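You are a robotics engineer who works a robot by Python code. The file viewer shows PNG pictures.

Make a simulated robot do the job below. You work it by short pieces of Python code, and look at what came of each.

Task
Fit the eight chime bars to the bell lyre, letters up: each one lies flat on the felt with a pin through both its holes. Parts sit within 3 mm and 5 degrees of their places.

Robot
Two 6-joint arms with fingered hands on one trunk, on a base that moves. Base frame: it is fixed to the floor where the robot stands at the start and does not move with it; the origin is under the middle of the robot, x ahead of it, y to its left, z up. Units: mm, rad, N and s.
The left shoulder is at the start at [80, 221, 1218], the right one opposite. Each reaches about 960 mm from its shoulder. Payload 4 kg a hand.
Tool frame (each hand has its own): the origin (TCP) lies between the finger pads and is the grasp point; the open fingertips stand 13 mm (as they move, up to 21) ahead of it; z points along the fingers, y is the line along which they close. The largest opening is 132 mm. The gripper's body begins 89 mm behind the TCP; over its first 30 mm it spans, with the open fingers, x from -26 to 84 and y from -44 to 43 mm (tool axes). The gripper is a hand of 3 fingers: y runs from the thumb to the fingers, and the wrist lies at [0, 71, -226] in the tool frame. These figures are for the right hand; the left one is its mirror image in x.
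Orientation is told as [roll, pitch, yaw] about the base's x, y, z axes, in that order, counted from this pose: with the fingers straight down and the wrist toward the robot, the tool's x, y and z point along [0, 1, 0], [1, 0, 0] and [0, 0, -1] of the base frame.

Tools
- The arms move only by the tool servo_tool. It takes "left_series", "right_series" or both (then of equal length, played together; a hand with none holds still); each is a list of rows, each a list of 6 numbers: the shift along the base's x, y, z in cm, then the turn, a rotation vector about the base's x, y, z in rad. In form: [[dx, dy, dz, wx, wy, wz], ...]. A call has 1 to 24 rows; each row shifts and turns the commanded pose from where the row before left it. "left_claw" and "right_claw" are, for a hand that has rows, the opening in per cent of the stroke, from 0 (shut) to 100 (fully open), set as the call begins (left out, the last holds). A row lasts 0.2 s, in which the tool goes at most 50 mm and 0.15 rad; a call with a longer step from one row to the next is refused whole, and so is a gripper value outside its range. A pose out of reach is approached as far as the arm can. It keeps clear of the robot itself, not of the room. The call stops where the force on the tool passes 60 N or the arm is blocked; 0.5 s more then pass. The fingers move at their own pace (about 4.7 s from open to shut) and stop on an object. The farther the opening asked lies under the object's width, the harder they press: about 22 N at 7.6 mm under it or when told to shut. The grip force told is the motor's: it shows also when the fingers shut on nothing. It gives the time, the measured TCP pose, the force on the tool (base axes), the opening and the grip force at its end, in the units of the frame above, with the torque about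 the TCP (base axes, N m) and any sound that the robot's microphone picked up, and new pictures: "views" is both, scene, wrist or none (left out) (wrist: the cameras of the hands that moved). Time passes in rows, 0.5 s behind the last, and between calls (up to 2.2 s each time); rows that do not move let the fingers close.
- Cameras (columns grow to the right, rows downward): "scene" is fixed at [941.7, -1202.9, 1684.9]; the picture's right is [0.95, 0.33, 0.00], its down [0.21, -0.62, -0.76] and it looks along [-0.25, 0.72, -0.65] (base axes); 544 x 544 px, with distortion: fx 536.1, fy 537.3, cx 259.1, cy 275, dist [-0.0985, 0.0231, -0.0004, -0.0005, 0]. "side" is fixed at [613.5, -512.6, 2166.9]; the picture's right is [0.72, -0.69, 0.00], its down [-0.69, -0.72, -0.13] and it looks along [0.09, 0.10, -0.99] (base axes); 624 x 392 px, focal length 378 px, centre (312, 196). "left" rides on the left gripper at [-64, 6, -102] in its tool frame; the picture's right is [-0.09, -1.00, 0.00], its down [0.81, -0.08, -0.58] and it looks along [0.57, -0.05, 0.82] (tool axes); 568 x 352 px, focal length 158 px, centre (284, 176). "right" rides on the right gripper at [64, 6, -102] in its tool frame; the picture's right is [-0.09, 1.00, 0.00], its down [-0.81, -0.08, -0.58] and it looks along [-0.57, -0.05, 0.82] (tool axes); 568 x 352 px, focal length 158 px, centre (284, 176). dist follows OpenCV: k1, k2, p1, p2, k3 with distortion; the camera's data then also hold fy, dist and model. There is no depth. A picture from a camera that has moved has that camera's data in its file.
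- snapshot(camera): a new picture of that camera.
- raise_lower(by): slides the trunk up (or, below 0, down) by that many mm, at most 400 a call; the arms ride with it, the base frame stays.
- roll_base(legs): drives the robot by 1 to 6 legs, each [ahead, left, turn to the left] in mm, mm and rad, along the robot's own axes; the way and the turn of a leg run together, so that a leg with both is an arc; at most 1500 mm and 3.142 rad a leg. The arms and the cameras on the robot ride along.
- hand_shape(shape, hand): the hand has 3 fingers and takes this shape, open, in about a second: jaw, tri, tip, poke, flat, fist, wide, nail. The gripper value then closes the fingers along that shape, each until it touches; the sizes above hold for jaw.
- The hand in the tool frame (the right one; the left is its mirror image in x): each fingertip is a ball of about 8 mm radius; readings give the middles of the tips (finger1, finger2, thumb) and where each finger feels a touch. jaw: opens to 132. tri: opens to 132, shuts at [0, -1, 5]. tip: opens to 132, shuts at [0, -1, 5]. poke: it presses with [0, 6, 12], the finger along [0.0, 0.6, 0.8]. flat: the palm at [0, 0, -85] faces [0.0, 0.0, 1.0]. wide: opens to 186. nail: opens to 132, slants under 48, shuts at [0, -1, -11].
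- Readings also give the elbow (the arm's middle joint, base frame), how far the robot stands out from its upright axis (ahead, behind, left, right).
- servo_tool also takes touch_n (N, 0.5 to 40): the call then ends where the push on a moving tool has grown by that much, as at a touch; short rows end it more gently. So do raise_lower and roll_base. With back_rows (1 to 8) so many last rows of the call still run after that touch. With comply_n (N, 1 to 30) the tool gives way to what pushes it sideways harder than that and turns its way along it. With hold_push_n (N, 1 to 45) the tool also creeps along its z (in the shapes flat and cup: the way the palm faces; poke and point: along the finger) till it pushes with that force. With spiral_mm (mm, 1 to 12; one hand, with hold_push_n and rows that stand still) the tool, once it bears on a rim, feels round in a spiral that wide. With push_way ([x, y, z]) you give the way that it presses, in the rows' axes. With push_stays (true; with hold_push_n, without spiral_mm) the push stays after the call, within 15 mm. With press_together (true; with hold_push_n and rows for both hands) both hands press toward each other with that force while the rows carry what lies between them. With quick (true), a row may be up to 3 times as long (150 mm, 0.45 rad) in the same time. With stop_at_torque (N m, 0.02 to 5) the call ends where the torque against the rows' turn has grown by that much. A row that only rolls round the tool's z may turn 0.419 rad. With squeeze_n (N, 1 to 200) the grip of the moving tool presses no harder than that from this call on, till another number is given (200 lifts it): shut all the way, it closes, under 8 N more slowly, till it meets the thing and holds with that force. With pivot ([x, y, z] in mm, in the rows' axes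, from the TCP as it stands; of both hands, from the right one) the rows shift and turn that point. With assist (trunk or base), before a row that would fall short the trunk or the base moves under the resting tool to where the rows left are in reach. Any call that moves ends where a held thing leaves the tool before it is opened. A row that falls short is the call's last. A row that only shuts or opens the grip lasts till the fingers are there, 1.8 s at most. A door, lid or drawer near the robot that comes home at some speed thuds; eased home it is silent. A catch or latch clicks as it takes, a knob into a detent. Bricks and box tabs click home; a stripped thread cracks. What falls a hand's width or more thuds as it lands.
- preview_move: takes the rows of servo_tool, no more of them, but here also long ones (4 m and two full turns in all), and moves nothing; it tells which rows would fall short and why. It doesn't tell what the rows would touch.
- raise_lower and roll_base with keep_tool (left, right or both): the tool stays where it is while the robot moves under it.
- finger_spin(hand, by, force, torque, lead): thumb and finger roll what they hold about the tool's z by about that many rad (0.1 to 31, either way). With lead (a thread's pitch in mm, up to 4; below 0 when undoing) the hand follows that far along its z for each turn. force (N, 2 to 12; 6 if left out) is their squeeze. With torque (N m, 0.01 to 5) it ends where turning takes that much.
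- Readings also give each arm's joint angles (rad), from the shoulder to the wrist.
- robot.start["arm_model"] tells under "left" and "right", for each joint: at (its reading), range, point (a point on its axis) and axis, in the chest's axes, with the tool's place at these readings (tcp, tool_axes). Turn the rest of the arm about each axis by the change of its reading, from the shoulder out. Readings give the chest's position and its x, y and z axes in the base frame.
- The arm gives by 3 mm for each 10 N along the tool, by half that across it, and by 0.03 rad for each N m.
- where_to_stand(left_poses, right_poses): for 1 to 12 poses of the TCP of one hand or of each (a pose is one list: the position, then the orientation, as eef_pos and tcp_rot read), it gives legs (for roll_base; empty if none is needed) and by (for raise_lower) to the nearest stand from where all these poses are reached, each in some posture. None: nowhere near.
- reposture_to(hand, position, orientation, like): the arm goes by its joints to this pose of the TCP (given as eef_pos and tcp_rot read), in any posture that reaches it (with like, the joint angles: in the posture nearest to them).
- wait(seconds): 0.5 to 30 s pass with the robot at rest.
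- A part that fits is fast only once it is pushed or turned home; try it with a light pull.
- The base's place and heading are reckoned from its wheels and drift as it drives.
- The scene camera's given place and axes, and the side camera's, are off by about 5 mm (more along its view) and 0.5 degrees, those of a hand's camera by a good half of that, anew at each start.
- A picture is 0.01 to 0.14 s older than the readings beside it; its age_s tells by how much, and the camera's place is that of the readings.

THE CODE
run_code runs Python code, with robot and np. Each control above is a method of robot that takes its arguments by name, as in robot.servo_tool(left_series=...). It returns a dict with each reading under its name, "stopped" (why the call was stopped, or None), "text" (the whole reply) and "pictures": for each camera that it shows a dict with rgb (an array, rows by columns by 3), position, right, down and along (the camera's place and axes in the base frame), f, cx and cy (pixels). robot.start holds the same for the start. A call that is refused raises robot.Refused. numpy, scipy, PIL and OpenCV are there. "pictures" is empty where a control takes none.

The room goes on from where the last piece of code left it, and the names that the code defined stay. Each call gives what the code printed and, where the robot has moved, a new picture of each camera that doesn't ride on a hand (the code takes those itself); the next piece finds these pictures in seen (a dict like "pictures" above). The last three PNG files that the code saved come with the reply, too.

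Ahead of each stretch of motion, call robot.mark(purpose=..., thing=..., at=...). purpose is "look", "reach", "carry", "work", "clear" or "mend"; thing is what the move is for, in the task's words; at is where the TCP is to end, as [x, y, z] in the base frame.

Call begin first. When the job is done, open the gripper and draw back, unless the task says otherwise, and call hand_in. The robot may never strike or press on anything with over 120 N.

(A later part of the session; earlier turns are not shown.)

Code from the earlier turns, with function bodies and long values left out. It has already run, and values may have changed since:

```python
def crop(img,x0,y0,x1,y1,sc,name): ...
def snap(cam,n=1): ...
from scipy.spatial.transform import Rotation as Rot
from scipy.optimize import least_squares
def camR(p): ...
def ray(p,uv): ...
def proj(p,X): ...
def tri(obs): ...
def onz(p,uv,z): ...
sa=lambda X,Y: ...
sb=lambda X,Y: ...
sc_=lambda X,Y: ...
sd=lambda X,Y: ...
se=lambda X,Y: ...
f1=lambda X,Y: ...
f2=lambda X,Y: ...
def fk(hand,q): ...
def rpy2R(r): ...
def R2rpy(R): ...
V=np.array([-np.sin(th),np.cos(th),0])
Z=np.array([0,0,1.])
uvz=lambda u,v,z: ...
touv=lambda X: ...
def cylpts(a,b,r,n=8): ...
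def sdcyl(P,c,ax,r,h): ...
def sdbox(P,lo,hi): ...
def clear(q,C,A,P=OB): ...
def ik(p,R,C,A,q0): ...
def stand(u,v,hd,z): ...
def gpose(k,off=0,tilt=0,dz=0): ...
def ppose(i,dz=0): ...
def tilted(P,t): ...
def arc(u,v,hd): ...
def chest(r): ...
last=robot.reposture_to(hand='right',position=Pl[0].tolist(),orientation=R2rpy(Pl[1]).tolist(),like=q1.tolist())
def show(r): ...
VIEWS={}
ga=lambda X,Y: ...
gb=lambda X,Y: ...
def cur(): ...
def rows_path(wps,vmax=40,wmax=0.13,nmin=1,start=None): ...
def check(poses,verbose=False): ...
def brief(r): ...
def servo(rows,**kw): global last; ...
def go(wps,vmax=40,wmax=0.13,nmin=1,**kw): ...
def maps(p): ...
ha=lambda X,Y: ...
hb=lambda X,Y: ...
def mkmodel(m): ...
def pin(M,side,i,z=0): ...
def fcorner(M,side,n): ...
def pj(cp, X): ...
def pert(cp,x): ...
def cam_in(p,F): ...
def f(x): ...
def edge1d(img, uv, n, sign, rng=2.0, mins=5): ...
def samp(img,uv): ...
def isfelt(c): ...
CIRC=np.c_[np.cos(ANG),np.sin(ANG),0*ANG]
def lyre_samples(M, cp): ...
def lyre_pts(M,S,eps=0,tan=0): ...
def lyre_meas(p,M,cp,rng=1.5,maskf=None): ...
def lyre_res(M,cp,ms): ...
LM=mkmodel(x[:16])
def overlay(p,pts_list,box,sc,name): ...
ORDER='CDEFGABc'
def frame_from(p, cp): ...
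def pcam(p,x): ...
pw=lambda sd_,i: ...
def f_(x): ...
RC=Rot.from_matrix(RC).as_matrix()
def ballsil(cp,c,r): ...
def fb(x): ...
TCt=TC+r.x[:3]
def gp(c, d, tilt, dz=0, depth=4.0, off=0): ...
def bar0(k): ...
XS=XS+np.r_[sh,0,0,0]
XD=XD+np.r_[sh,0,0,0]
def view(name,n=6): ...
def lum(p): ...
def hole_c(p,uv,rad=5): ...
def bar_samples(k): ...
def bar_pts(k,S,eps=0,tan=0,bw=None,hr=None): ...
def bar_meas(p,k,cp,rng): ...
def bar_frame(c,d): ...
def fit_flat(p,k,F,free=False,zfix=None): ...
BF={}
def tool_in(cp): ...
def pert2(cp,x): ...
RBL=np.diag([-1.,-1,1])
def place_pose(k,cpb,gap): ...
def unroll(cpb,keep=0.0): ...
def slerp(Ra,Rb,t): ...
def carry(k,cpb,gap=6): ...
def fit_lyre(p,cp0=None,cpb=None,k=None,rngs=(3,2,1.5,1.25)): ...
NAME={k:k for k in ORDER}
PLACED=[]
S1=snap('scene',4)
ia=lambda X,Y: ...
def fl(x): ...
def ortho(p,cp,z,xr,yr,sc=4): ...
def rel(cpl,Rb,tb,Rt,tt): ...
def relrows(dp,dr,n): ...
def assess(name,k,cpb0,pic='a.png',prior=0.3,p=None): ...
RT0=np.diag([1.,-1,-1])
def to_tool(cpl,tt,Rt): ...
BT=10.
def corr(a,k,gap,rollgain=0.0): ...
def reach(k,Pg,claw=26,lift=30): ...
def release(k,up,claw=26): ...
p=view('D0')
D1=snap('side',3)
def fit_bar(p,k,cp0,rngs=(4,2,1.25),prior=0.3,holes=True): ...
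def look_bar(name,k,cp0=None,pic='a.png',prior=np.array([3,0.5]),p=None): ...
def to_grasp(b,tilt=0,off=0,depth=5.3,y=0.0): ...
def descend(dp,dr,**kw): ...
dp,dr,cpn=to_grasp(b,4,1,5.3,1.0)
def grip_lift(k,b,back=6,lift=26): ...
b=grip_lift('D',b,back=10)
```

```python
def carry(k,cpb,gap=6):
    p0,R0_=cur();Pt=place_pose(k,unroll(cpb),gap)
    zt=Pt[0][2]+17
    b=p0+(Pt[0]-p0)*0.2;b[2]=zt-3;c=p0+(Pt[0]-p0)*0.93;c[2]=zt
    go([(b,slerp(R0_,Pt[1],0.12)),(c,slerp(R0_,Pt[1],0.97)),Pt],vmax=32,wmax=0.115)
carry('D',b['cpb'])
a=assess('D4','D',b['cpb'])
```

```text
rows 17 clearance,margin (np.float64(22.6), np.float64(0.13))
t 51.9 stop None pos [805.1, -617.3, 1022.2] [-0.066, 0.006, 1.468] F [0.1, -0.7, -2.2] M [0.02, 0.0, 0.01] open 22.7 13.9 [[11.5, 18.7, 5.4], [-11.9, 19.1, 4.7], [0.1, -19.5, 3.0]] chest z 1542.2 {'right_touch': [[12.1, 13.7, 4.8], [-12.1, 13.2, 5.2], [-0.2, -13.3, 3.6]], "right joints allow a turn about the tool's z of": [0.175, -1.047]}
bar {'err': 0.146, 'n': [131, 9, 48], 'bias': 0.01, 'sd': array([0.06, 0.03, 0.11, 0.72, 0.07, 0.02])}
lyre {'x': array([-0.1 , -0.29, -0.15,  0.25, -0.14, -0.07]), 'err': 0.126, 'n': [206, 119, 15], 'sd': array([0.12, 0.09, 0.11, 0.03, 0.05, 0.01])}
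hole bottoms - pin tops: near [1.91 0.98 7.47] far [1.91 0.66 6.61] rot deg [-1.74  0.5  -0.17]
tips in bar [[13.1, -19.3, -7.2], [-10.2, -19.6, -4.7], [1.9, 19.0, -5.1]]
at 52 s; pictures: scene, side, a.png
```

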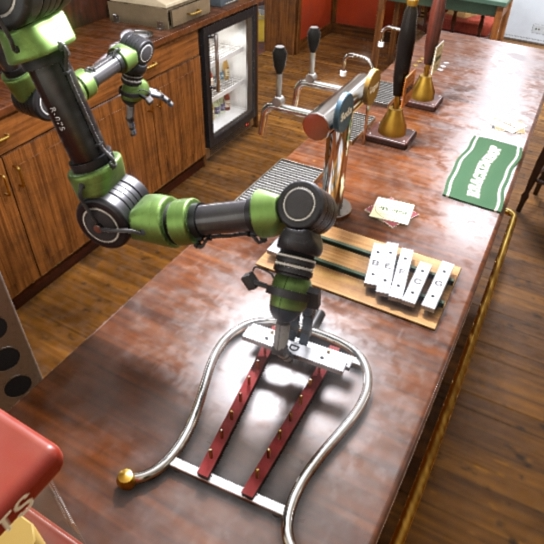

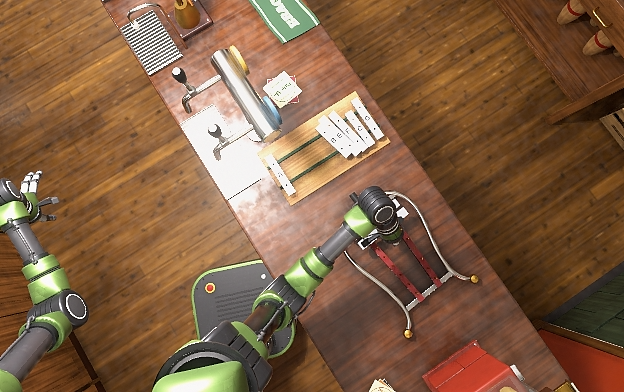

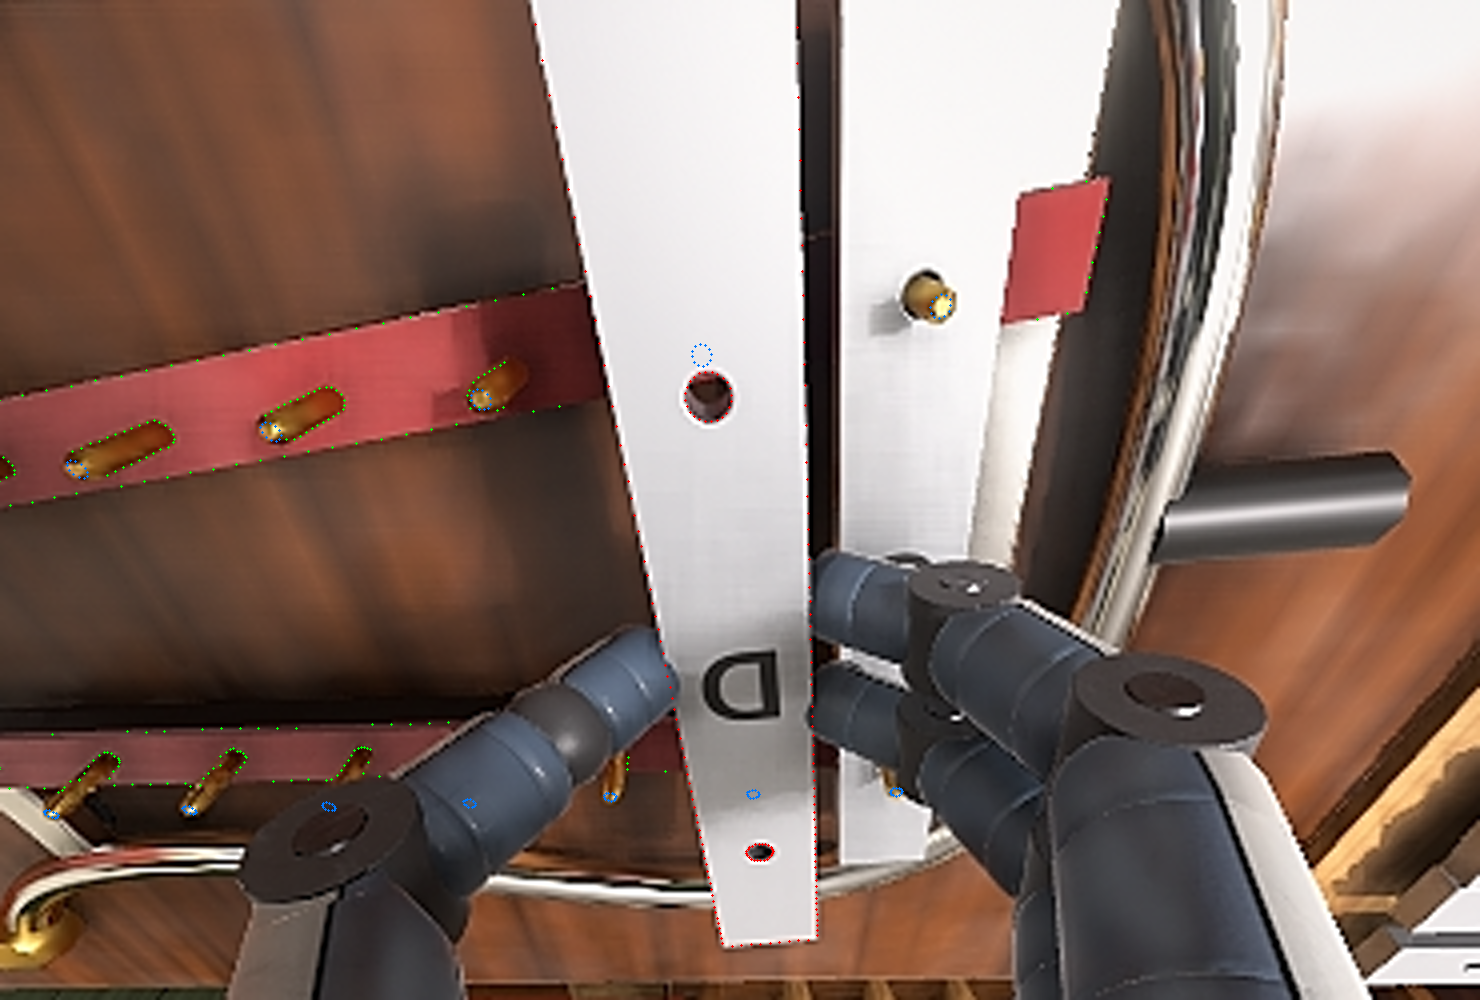

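```python
def align(a,k,tol=0.75,tag='5'):
    gap=2.6
    for it in range(3):
        err=np.linalg.norm(a['hs'][:,:2],axis=1).max()
        if err<tol and a['hs'][:,2].mean()<4.5: break
        assert err<7 and a['ib']['err']<0.25 and a['il']['err']<0.22
        dp,dr=corr(a,k,gap);servo(relrows(dp,dr,2));a=assess(k+tag+str(it),k,a['cpb']);gap-=0.7
    return a
def insert(a,k,zb):
    dp,dr=corr(a,k,0.6);dp[:2]*=0.6;dr*=0.6;d=LM['h']+0.6-zb
    servo(relrows(dp,dr,1)+relrows([0,0,-4],np.zeros(3),2)+relrows([0,0,4-d],np.zeros(3),int(np.ceil((d-4)/4))),touch_n=3)
    return assess(k+'6',k,a['cpb'])
a=align(a,'D')
if np.linalg.norm(a['hs'][:,:2],axis=1).max()<0.9: a=insert(a,'D',14.2)
```

```text
t 52.7 stop None pos [801.3, -617.2, 1018.1] [-0.074, 0.0, 1.476] F [-0.7, 0.1, -2.3] M [0.01, -0.01, -0.01] open 22.7 12.9 [[11.5, 18.7, 5.4], [-11.9, 19.1, 4.7], [0.1, -19.5, 3.0]] chest z 1542.2 {'right_touch': [[11.8, 13.3, 6.1], [-12.2, 12.7, 5.1], [-0.8, -13.0, 4.0]], "right joints allow a turn about the tool's z of": [0.175, -1.047]}
bar {'err': 0.137, 'n': [131, 9, 48], 'bias': 0.03, 'sd': array([0.05, 0.02, 0.1 , 0.48, 0.06, 0.02])}
lyre {'x': array([-0.26,  1.2 ,  0.12,  0.26, -0.03, -0.19]), 'err': 0.115, 'n': [201, 105, 14], 'sd': array([0.1 , 0.08, 0.1 , 0.03, 0.05, 0.01])}
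hole bottoms - pin tops: near [ 0.11 -0.33  3.31] far [0.1  0.12 2.82] rot deg [-1.75  0.28  0.27]
tips in bar [[13.1, -19.3, -7.1], [-10.1, -19.6, -4.6], [2.0, 19.0, -5.1]]
t 53.9 stop None pos [802.0, -617.8, 1009.5] [-0.074, 0.0, 1.476] F [0.1, 2.4, -1.2] M [-0.02, 0.0, -0.02] open 22.7 12.9 [[11.5, 18.7, 5.4], [-11.9, 19.1, 4.7], [0.1, -19.5, 3.0]] chest z 1542.2 {'right_touch': [[12.4, 13.1, 4.5], [-11.8, 13.0, 5.1], [0.3, -13.2, 3.5]], "right joints allow a turn about the tool's z of": [0.349, -1.222]}
bar {'err': 0.135, 'n': [131, 9, 48], 'bias': 0.04, 'sd': array([0.05, 0.02, 0.1 , 0.49, 0.06, 0.02])}
lyre {'x': array([ 0.17,  0.38, -0.07,  0.2 , -0.02, -0.04]), 'err': 0.125, 'n': [189, 91, 14], 'sd': array([0.09, 0.07, 0.09, 0.03, 0.04, 0.01])}
hole bottoms - pin tops: near [-0.46 -0.59 -4.96] far [-0.46 -0.5  -5.93] rot deg [-1.69  0.56  0.06]
tips in bar [[13.2, -19.2, -7.2], [-10.0, -19.6, -4.5], [1.9, 19.1, -5.0]]
at 54 s; pictures: scene, side, a.png
```

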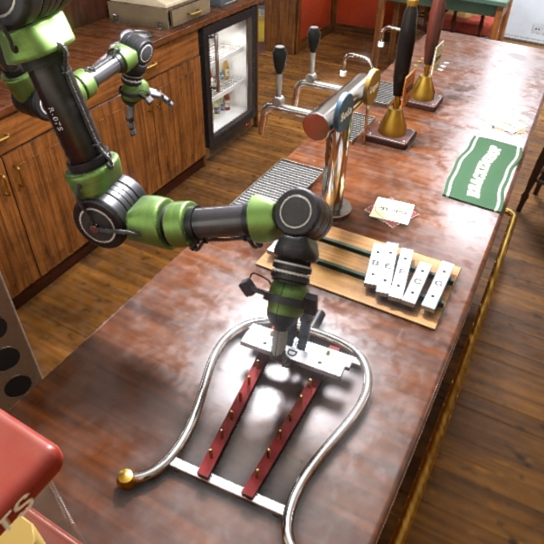

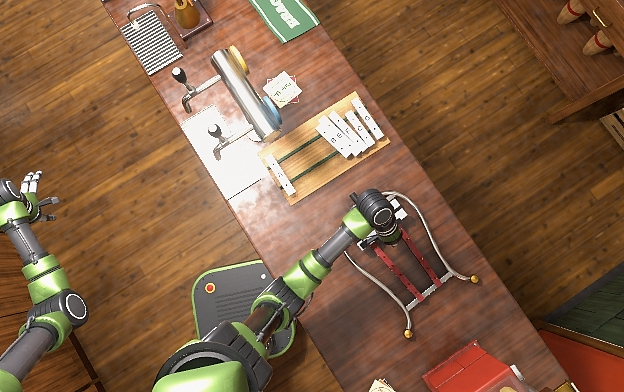

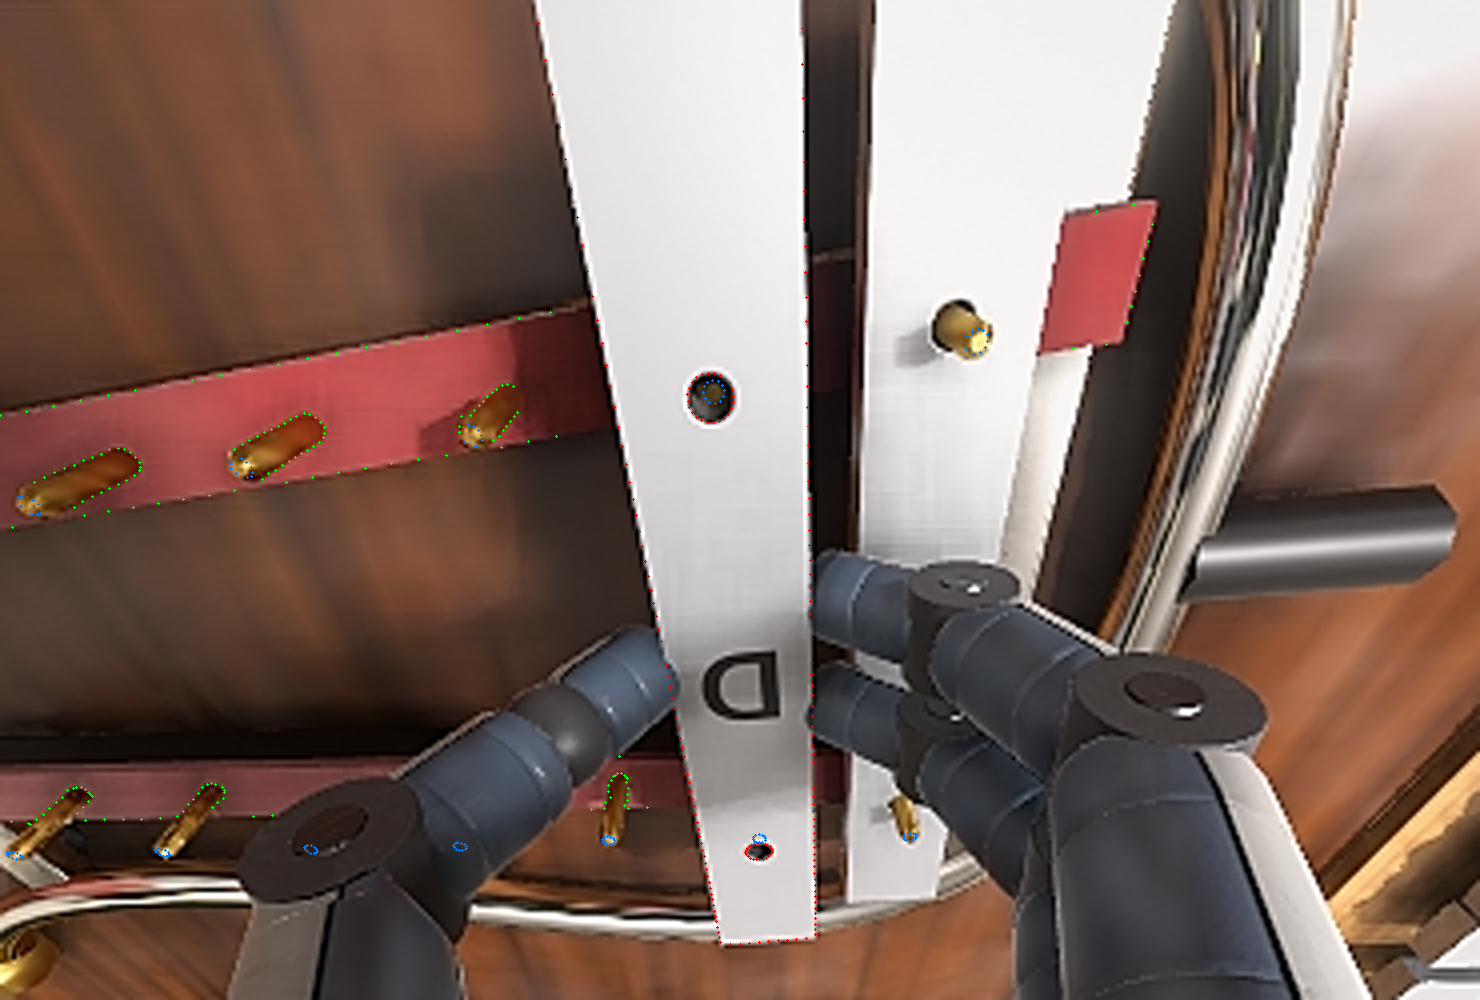

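```python
def verify(name,ks=None,pic='a.png',p=None):
    p=p or view(name);cpl,il,el=fit_lyre(p);print('lyre',il);pts=[(el,(0,255,0))]
    for k in ks or PLACED:
        i=ORDER.index(k);c=np.array([0,-36*i,BT]);cp0=((cpl[0]-c)@RBL,RBL.T@cpl[1])
        try: cpb,ib,_=fit_bar(p,k,cp0,rngs=(2.5,1.5,1.25),prior=np.array([3,1.0]),holes=False)
        except Exception as ex: print(k,ex);continue
        Rb=cpl[1]@cpb[1].T;tb=cpl[0]-Rb@cpb[0];print(k,'off',tb-c,'rot',np.degrees(Rot.from_matrix(Rb@RBL.T).as_rotvec()),ib['err'],ib['n'])
        pts.append((pj(cp0,bar_pts(k,bar_samples(k))),(255,0,0)))
    pts.append((pj(cpl,np.vstack([pin(LM,sd_,j,LM['h'])+CIRC[::4]*1.5 for sd_ in(-1,1) for j in range(8)])),(0,120,255)))
    overlay(p,pts,(100,0,470,250),4,pic);return cpl
release('D',16);PLACED.append('D')
verify('D7');
```

```text
t 55.9 stop None pos [801.5, -617.7, 1024.2] [-0.079, 0.01, 1.469] F [-0.6, 0.2, 0.1] M [0.04, -0.01, 0.0] open 34.4 0.2 [[12.6, 24.7, 4.8], [-12.3, 25.0, 5.2], [-0.2, -25.5, 4.0]] chest z 1542.2 {"right joints allow a turn about the tool's z of": [0.175, -1.047]}
lyre {'x': array([-0.55,  0.06, -0.98,  0.22,  0.03, -0.02]), 'err': 0.114, 'n': [230, 132, 15], 'sd': array([0.1 , 0.07, 0.11, 0.03, 0.04, 0.01])}
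C off [-0.78  0.5   0.37] rot [-0.    0.09 -0.2 ] 0.179 [85, 9, 0]
D off [-1.74 -0.01  0.42] rot [-0.   -0.1   0.09] 0.142 [139, 9, 0]
at 56 s; pictures: scene, side, a.png
```

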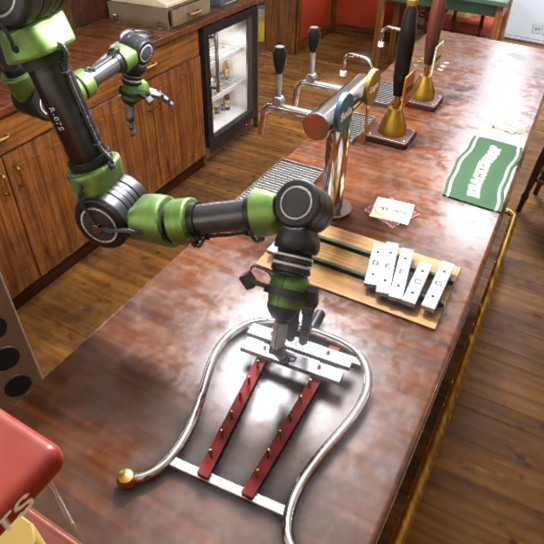

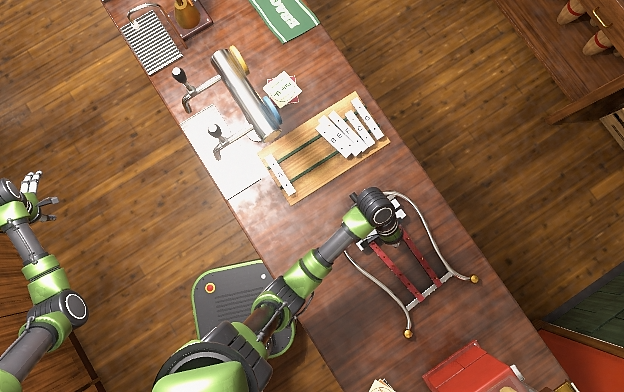

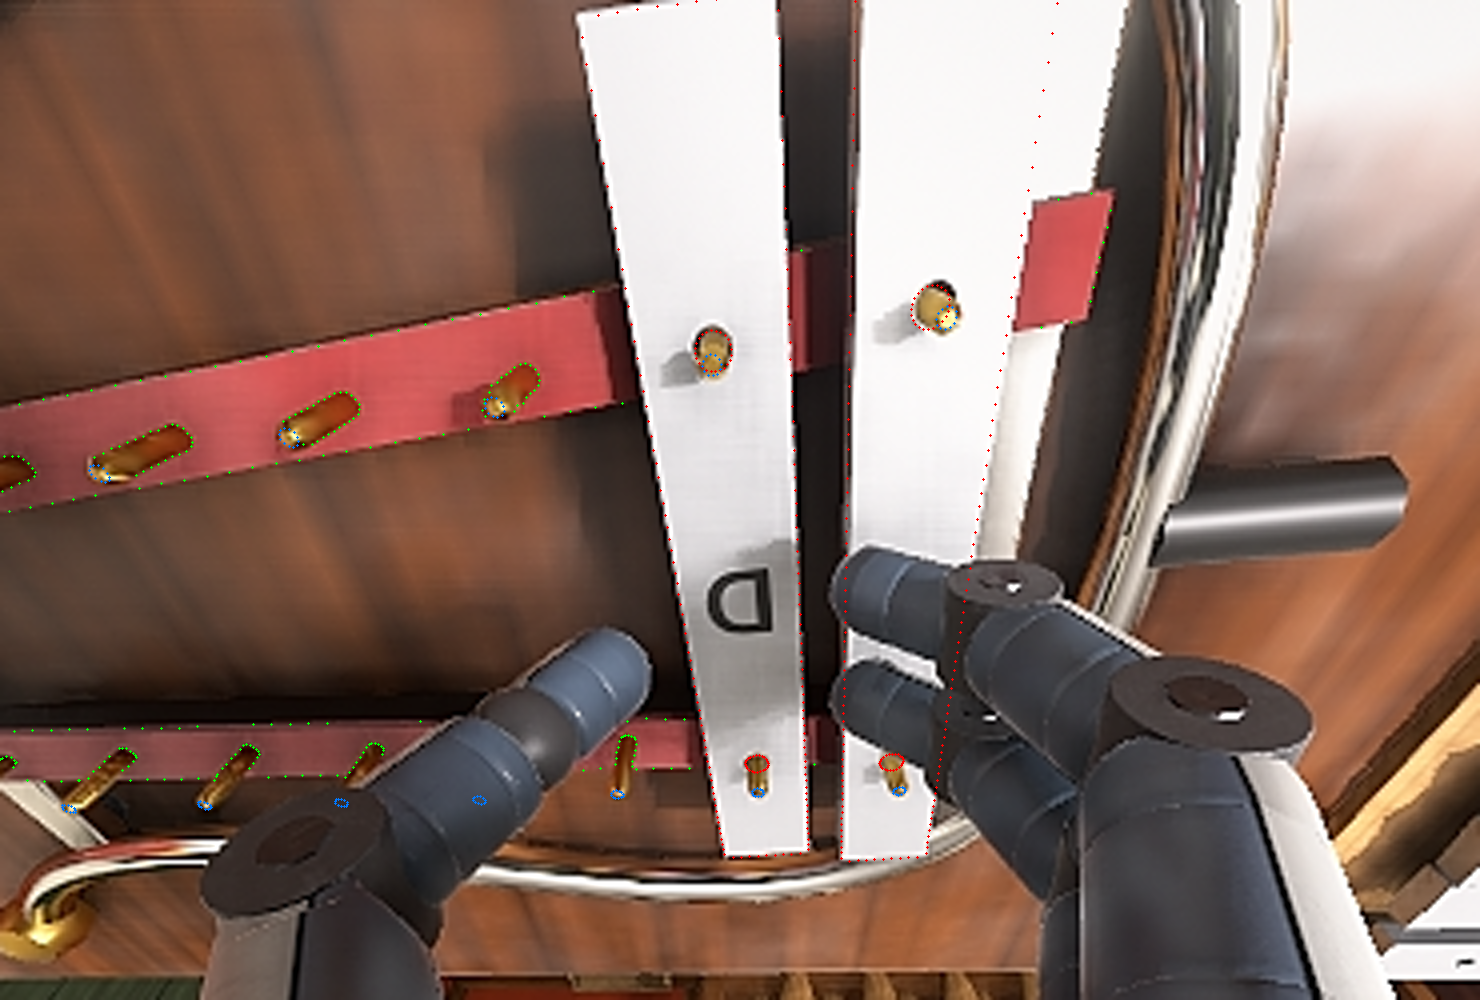

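```python
Sc,Dc=pcam(S1,XS),pcam(D1,XD)
ja=lambda X,Y:(230+X/6,205+Y/6); jb=lambda X,Y:(250+X/7,85+Y/7)
h2={'B':[((888,282),(522,331)),((858,414),(643,443))],'E':[((963,286),(555,283)),((931,452),(699,422))],'F':[((1052,320),(620,249)),((1010,483),(753,393))],'c':[((1155,395),(722,241)),((1095,524),(815,368))],'G':[((1286,398),(768,156)),((1217,545),(872,306))],'D':[((530,140),(240,472)),((411,283),(356,654))]}
H2={k:np.array([tri([(Sc,ja(*u)),(Dc,jb(*v))])[0] for u,v in hs]) for k,hs in h2.items()}
o=BF['D'][0]-H2['D'].mean(0);print(o)
for k in 'BEFcG':
    h=H2[k]+o;d=h[1]-h[0];d[2]=0;d/=np.linalg.norm(d);c=h.mean(0);c[2]=990.6;BF[k]=bar_frame(c,d);print(k,touv(c),np.degrees(np.arctan2(d[1],d[0])).round(1),[check([gp(c+BF[k][1][:,1]*y,d,0,dz=dz)]) for y,dz in((0,0),(-20,25),(-40,12))])
F=BF['B'];reach('B',gp(F[0]-F[1][:,1]*22,F[1][:,0],1,dz=30,depth=5.5,off=0),claw=24)
b=look_bar('B0','B')
```

```text
[ 3.58 -1.41  2.54]
B [ 940.67 -129.54  990.6 ] -87.7 [(np.float64(39.8), np.float64(0.04)), (np.float64(34.9), np.float64(0.04)), (np.float64(25.3), np.float64(0.05))]
E [ 966.84 -126.68  990.6 ] -88.1 [(np.float64(55.4), np.float64(0.04)), (np.float64(47.0), np.float64(0.03)), (np.float64(36.9), np.float64(0.04))]
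F [ 998.04 -128.84  990.6 ] -91.5 [(np.float64(77.6), np.float64(0.07)), (np.float64(63.4), np.float64(0.06)), (np.float64(51.0), np.float64(0.07))]
c [1035.05 -142.17  990.6 ] -98.8 [(np.float64(105.6), np.float64(0.14)), (np.float64(91.7), np.float64(0.12)), (np.float64(75.9), np.float64(0.13))]
G [1074.21 -125.47  990.6 ] -100.5 [(np.float64(113.1), np.float64(0.22)), (np.float64(104.5), np.float64(0.16)), (np.float64(91.9), np.float64(0.17))]
rows 15 clearance,margin (np.float64(39.3), np.float64(0.02))
t 59.4 stop None pos [874.5, -310.5, 1020.6] [-0.018, -0.01, -3.103] F [-1.1, 0.0, 0.3] M [-0.01, -0.02, 0.01] open 32.2 0.1 [[11.9, 23.7, 4.5], [-11.8, 24.2, 5.2], [0.4, -24.5, 3.9]] chest z 1542.0 {"right joints allow a turn about the tool's z of": [1.571, 0.0]}
B0 {'err': 0.213, 'n': [109, 18, 48], 'bias': -0.09, 'sd': array([0.05, 0.05, 0.17, 0.09, 0.14, 0.05])} 
  tips in bar [[12.4, -44.1, 24.5], [-11.3, -44.6, 24.1], [0.7, 4.1, 24.9]] bar [ 897.06 -308.8   991.22] [ -0.04   0.41 -87.91]
at 59 s; pictures: scene, side, a.png
```

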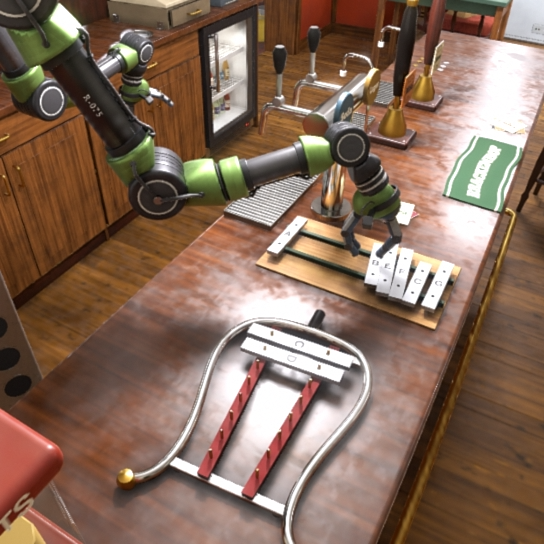

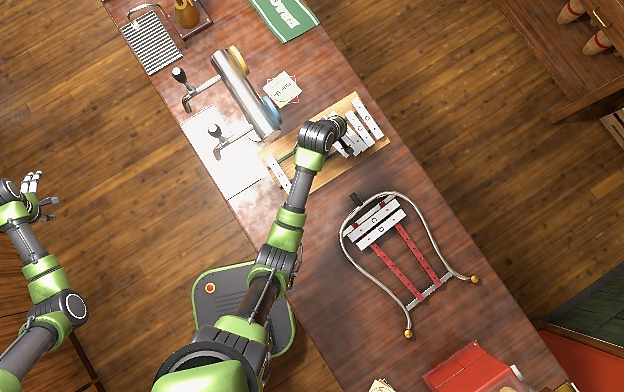

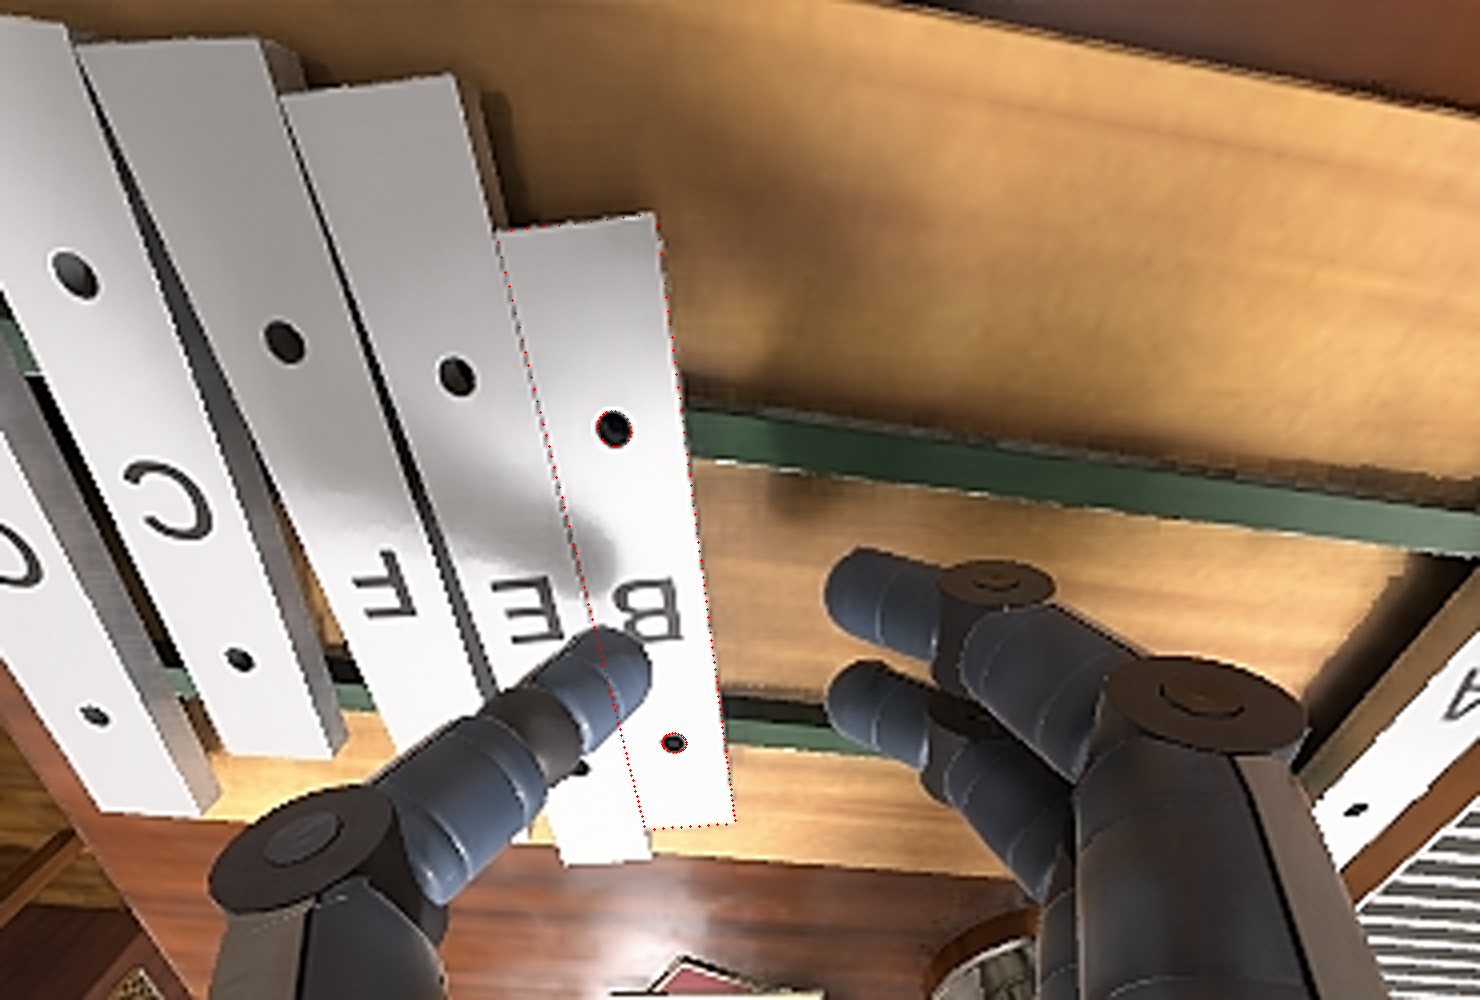

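```python
p=b['p']
for k in 'EFc':
    F,x,er,n,e=fit_flat(p,k,BF[k],zfix=991.0);print(k,F[0],x[:4],er,n);BF[k]=F
def slide(k,b,dist=25,ty=3):
    F=b['F'];t=b['tips'][2];yv=F[1][:,1].copy();yv[2]=0
    robot.mark(purpose='mend',thing='chime bar '+NAME[k]+', parting it from its neighbour',at=(cur()[0]-yv*dist-Z*(t[2]-9)).round().tolist())
    dw=F[1]@[-t[0],ty-t[1],12-t[2]]
    servo(relrows(dw,np.zeros(3),3)+relrows([0,0,-6],np.zeros(3),5),touch_n=2)
    servo([[0]*6]+relrows(-yv*dist,np.array([0,0,-0.04]),6),hold_push_n=3)
    return look_bar(k+'s',k,(b['cpb'][0]+[-t[0],ty-t[1],8.5-t[2]],b['cpb'][1]))
b=slide('B',b)
```

```text
E [ 923.85 -310.55  991.  ] [ 0.02  1.51  0.4  -0.  ] 0.1693714699355392 153
F [ 953.93 -318.8   991.  ] [-0.08  1.45  0.4   0.01] 0.14039286808820556 146
c [ 988.49 -338.7   991.  ] [0.76 1.8  0.4  0.  ] 0.12222329003679093 199
t 61.3 stop stopped in row 7 (right hand): the force on the tool changed by as much as was asked; the commanded pose now lies on the row's line, as far along as the tool got pos [874.9, -309.0, 1004.9] [-0.018, -0.006, -3.104] F [-0.1, -0.1, 0.8] M [0.0, 0.0, -0.02] open 32.2 0.0 [[11.9, 23.7, 4.5], [-11.8, 24.2, 5.2], [0.4, -24.5, 3.9]] chest z 1542.0 {'right_touch': [None, None, [5.8, -27.5, 15.1]], "right joints allow a turn about the tool's z of": [1.745, 0.0], 'stopped in row 7 (right hand)': "the force on the tool changed by as much as was asked; the commanded pose now lies on the row's line, as far along as the tool got"}
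t 63.3 stop None pos [849.2, -311.5, 1003.4] [-0.015, -0.004, -3.134] F [0.9, -0.9, -0.2] M [0.0, 0.02, 0.0] open 31.8 0.1 [[11.9, 23.7, 4.5], [-11.8, 24.2, 5.2], [0.8, -24.0, 3.9]] chest z 1542.0 {"right joints allow a turn about the tool's z of": [1.571, 0.0]}
Bs {'err': 0.304, 'n': [11, 5, 6], 'bias': 0.01, 'sd': array([0.11, 0.32, 0.88, 0.07, 0.57, 0.22])} 
  tips in bar [[5.2, -48.6, 7.9], [-18.4, -46.3, 7.7], [-0.1, 0.1, 8.4]] bar [ 874.96 -311.18  989.12] [  0.16  -0.3  -82.72]
at 63 s; pictures: scene, side, a.png
```

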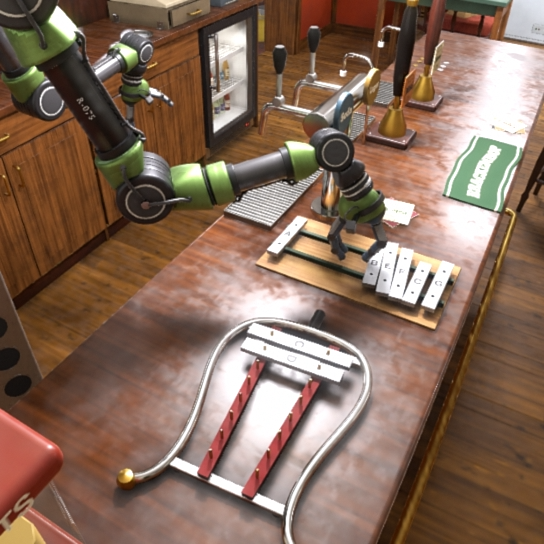

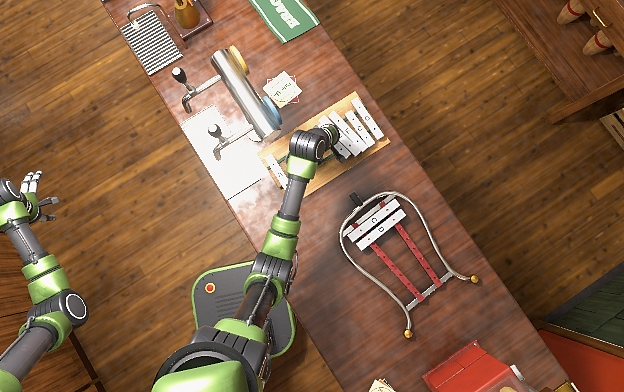

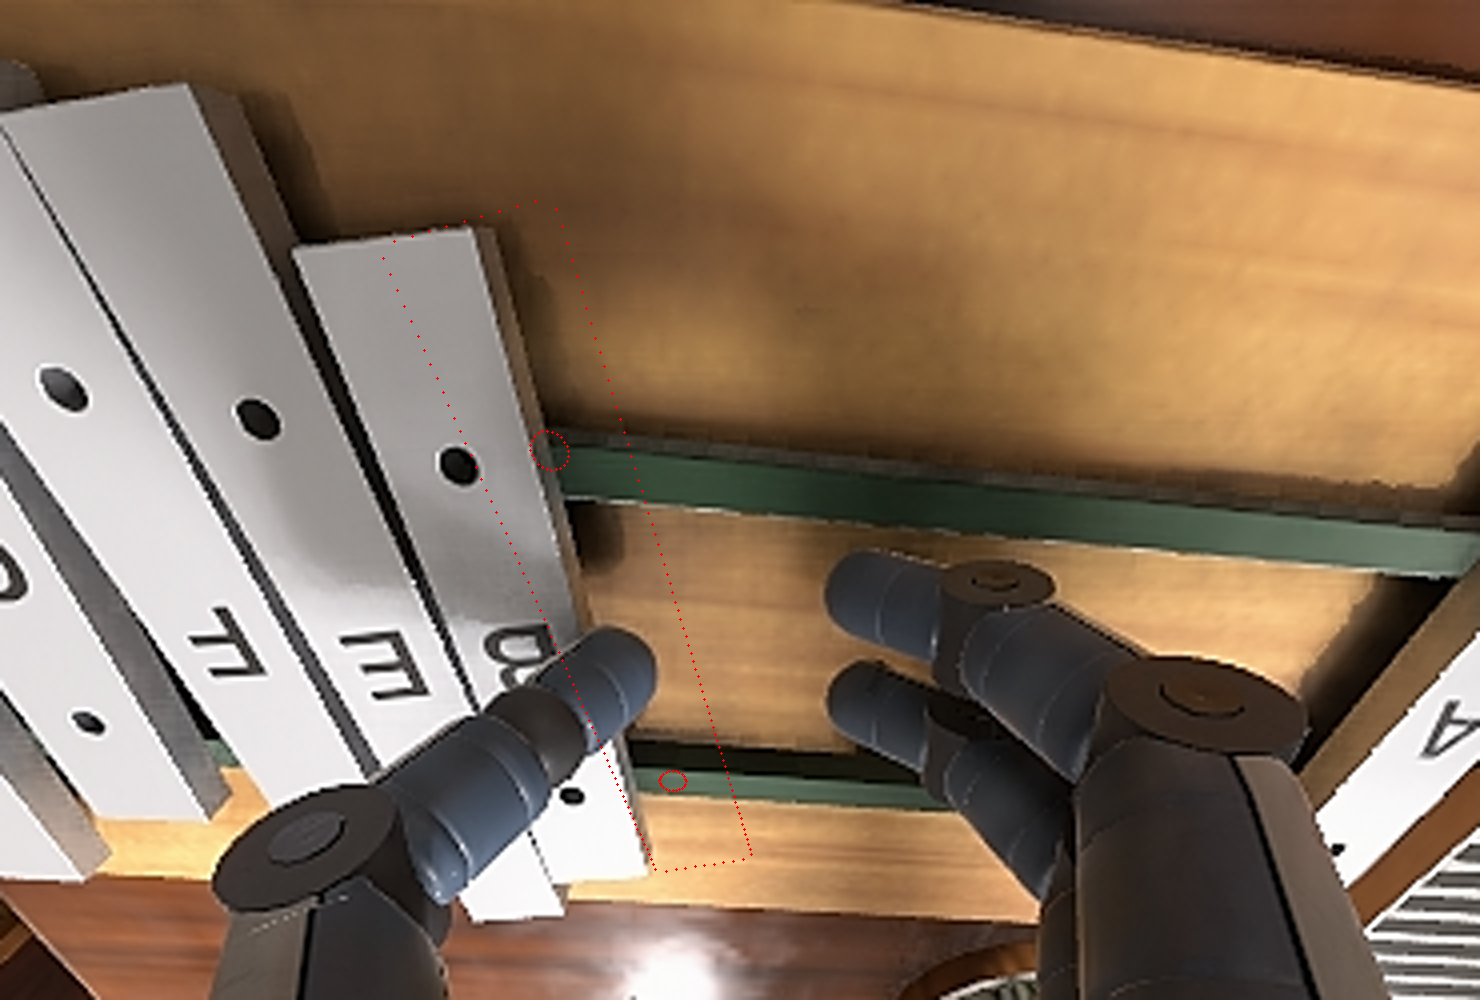

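```python
p=VIEWS['Bs'];ka=lambda X,Y:np.array([100+X/4,Y/4])
def from_holes(p,k,u1,u0,z=991):
    h1,h0=onz(p,u1,z),onz(p,u0,z);d=h1-h0;d/=np.linalg.norm(d);return bar_frame(h1-d*LM['s'][ORDER.index(k)]/2,d)
BF['B']=from_holes(p,'B',ka(459,466),ka(572,797))
BF['B']=fit_flat(p,'B',BF['B'])[0]
b=look_bar('Bs','B',p=p)
for k in 'EF':
    F,x,er,n,e=fit_flat(p,k,BF[k],zfix=BF['B'][0][2]);print(k,F[0],x[:4],er,n);BF[k]=F
def gap(k1,k2): return [round(float(((BF[k2][0]+BF[k2][1]@[x_,-13,0]-BF[k1][0])@BF[k1][1])[1]-13),1) for x_ in(-40,-12,0,12,40)]
print(gap('B','E'),gap('E','F'),gap('F','c'),gap('c','G'))
print('rails',[((onz(p,ka(*u),BF['B'][0][2]-10)-BF['B'][0])@BF['B'][1]).round(1) for u in[(570,446),(570,497),(640,766),(640,788)]])
```

```text
Bs {'err': 0.143, 'n': [114, 18, 46], 'bias': -0.02, 'sd': array([0.03, 0.05, 0.11, 0.09, 0.1 , 0.05])} 
  tips in bar [[11.8, -67.8, 7.0], [-11.9, -68.2, 6.6], [0.9, -20.0, 7.6]] bar [ 894.99 -309.84  989.87] [ -0.05   0.07 -89.28]
E [ 923.29 -311.19  989.91] [-0.56 -0.64 -1.09  0.  ] 0.09034277664836829 149
F [ 953.35 -319.34  989.91] [-0.58 -0.55 -1.09  0.  ] 0.08918277313641716 141
[1.5, 2.0, 2.3, 2.6, 3.1] [5.7, 4.4, 3.8, 3.2, 1.9] [15.0, 11.2, 9.5, 7.9, 4.1] [14.7, 13.8, 13.4, 13.0, 12.1]
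rails [array([ 37.4, -16.7, -10. ]), array([ 28.5, -14.4, -10. ]), array([-39.1, -15. , -10. ]), array([-46.5, -13.6, -10. ])]
at 63 s; pictures: a.png
```

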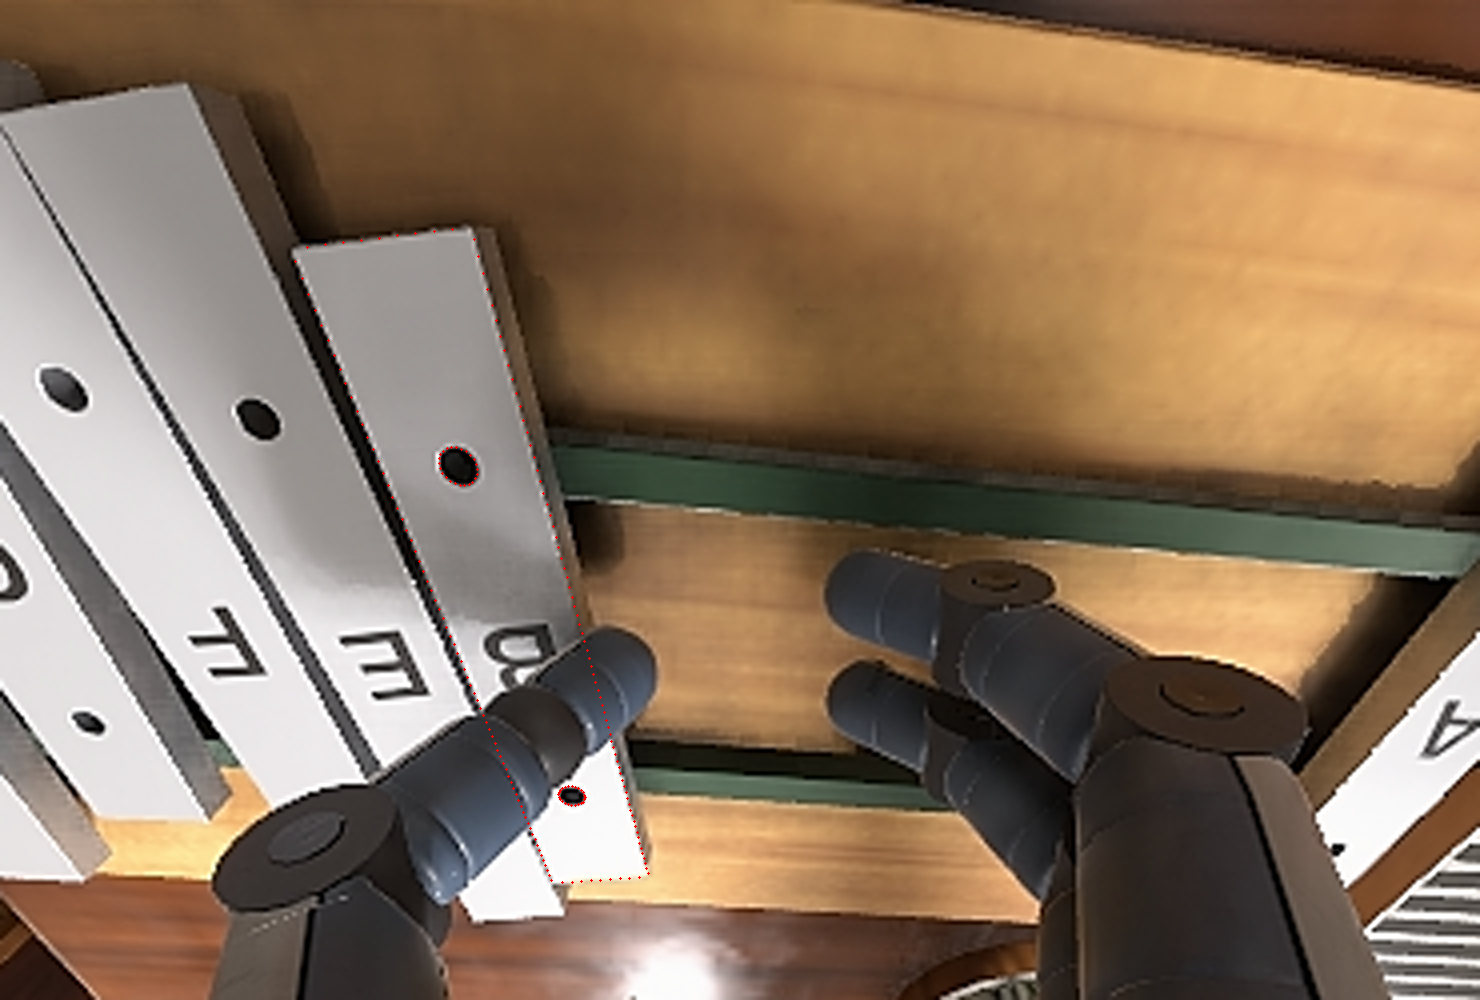

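```python
F=b['F'];t=b['tips'][2];R_=F[1];z3=np.zeros(3)
dy=13.0-t[1]
servo(relrows(R_@[0,0,6],z3,1)+relrows(R_@[-3-t[0],dy,1.5],z3,3)+relrows([0,0,-3],z3,1))
servo([[0]*6]*6,hold_push_n=4)
b=look_bar('Bh','B',(b['cpb'][0]+[-3-t[0],dy,0],b['cpb'][1]))
```

```text
t 64.7 stop None pos [882.2, -306.4, 1010.3] [-0.015, -0.006, -3.134] F [-0.2, -0.2, 0.0] M [0.03, 0.01, 0.0] open 32.9 0.1 [[11.9, 23.7, 4.5], [-11.8, 24.2, 5.2], [-0.3, -25.0, 4.2]] chest z 1542.0 {"right joints allow a turn about the tool's z of": [1.745, 0.0]}
t 66.2 stop None pos [881.0, -307.1, 1005.3] [-0.012, 0.003, -3.136] F [0.4, -0.9, 6.0] M [-0.09, -0.12, -0.02] open 31.6 0.2 [[11.9, 23.7, 4.5], [-11.8, 24.2, 5.2], [-0.3, -23.9, 4.2]] chest z 1542.0 {'right_mean force': [0.19, -0.28, 1.59], 'right_touch': [None, None, [4.0, -25.9, 14.3]], "right joints allow a turn about the tool's z of": [1.745, 0.0]}
Bh {'err': 0.145, 'n': [128, 18, 48], 'bias': 0.01, 'sd': array([0.03, 0.02, 0.1 , 0.07, 0.1 , 0.03])} 
  tips in bar [[8.0, -34.7, 7.7], [-15.8, -35.1, 7.4], [-4.1, 12.9, 8.1]] bar [ 894.87 -309.03  989.84] [  0.39  -0.11 -89.45]
at 66 s; pictures: scene, side, a.png
```

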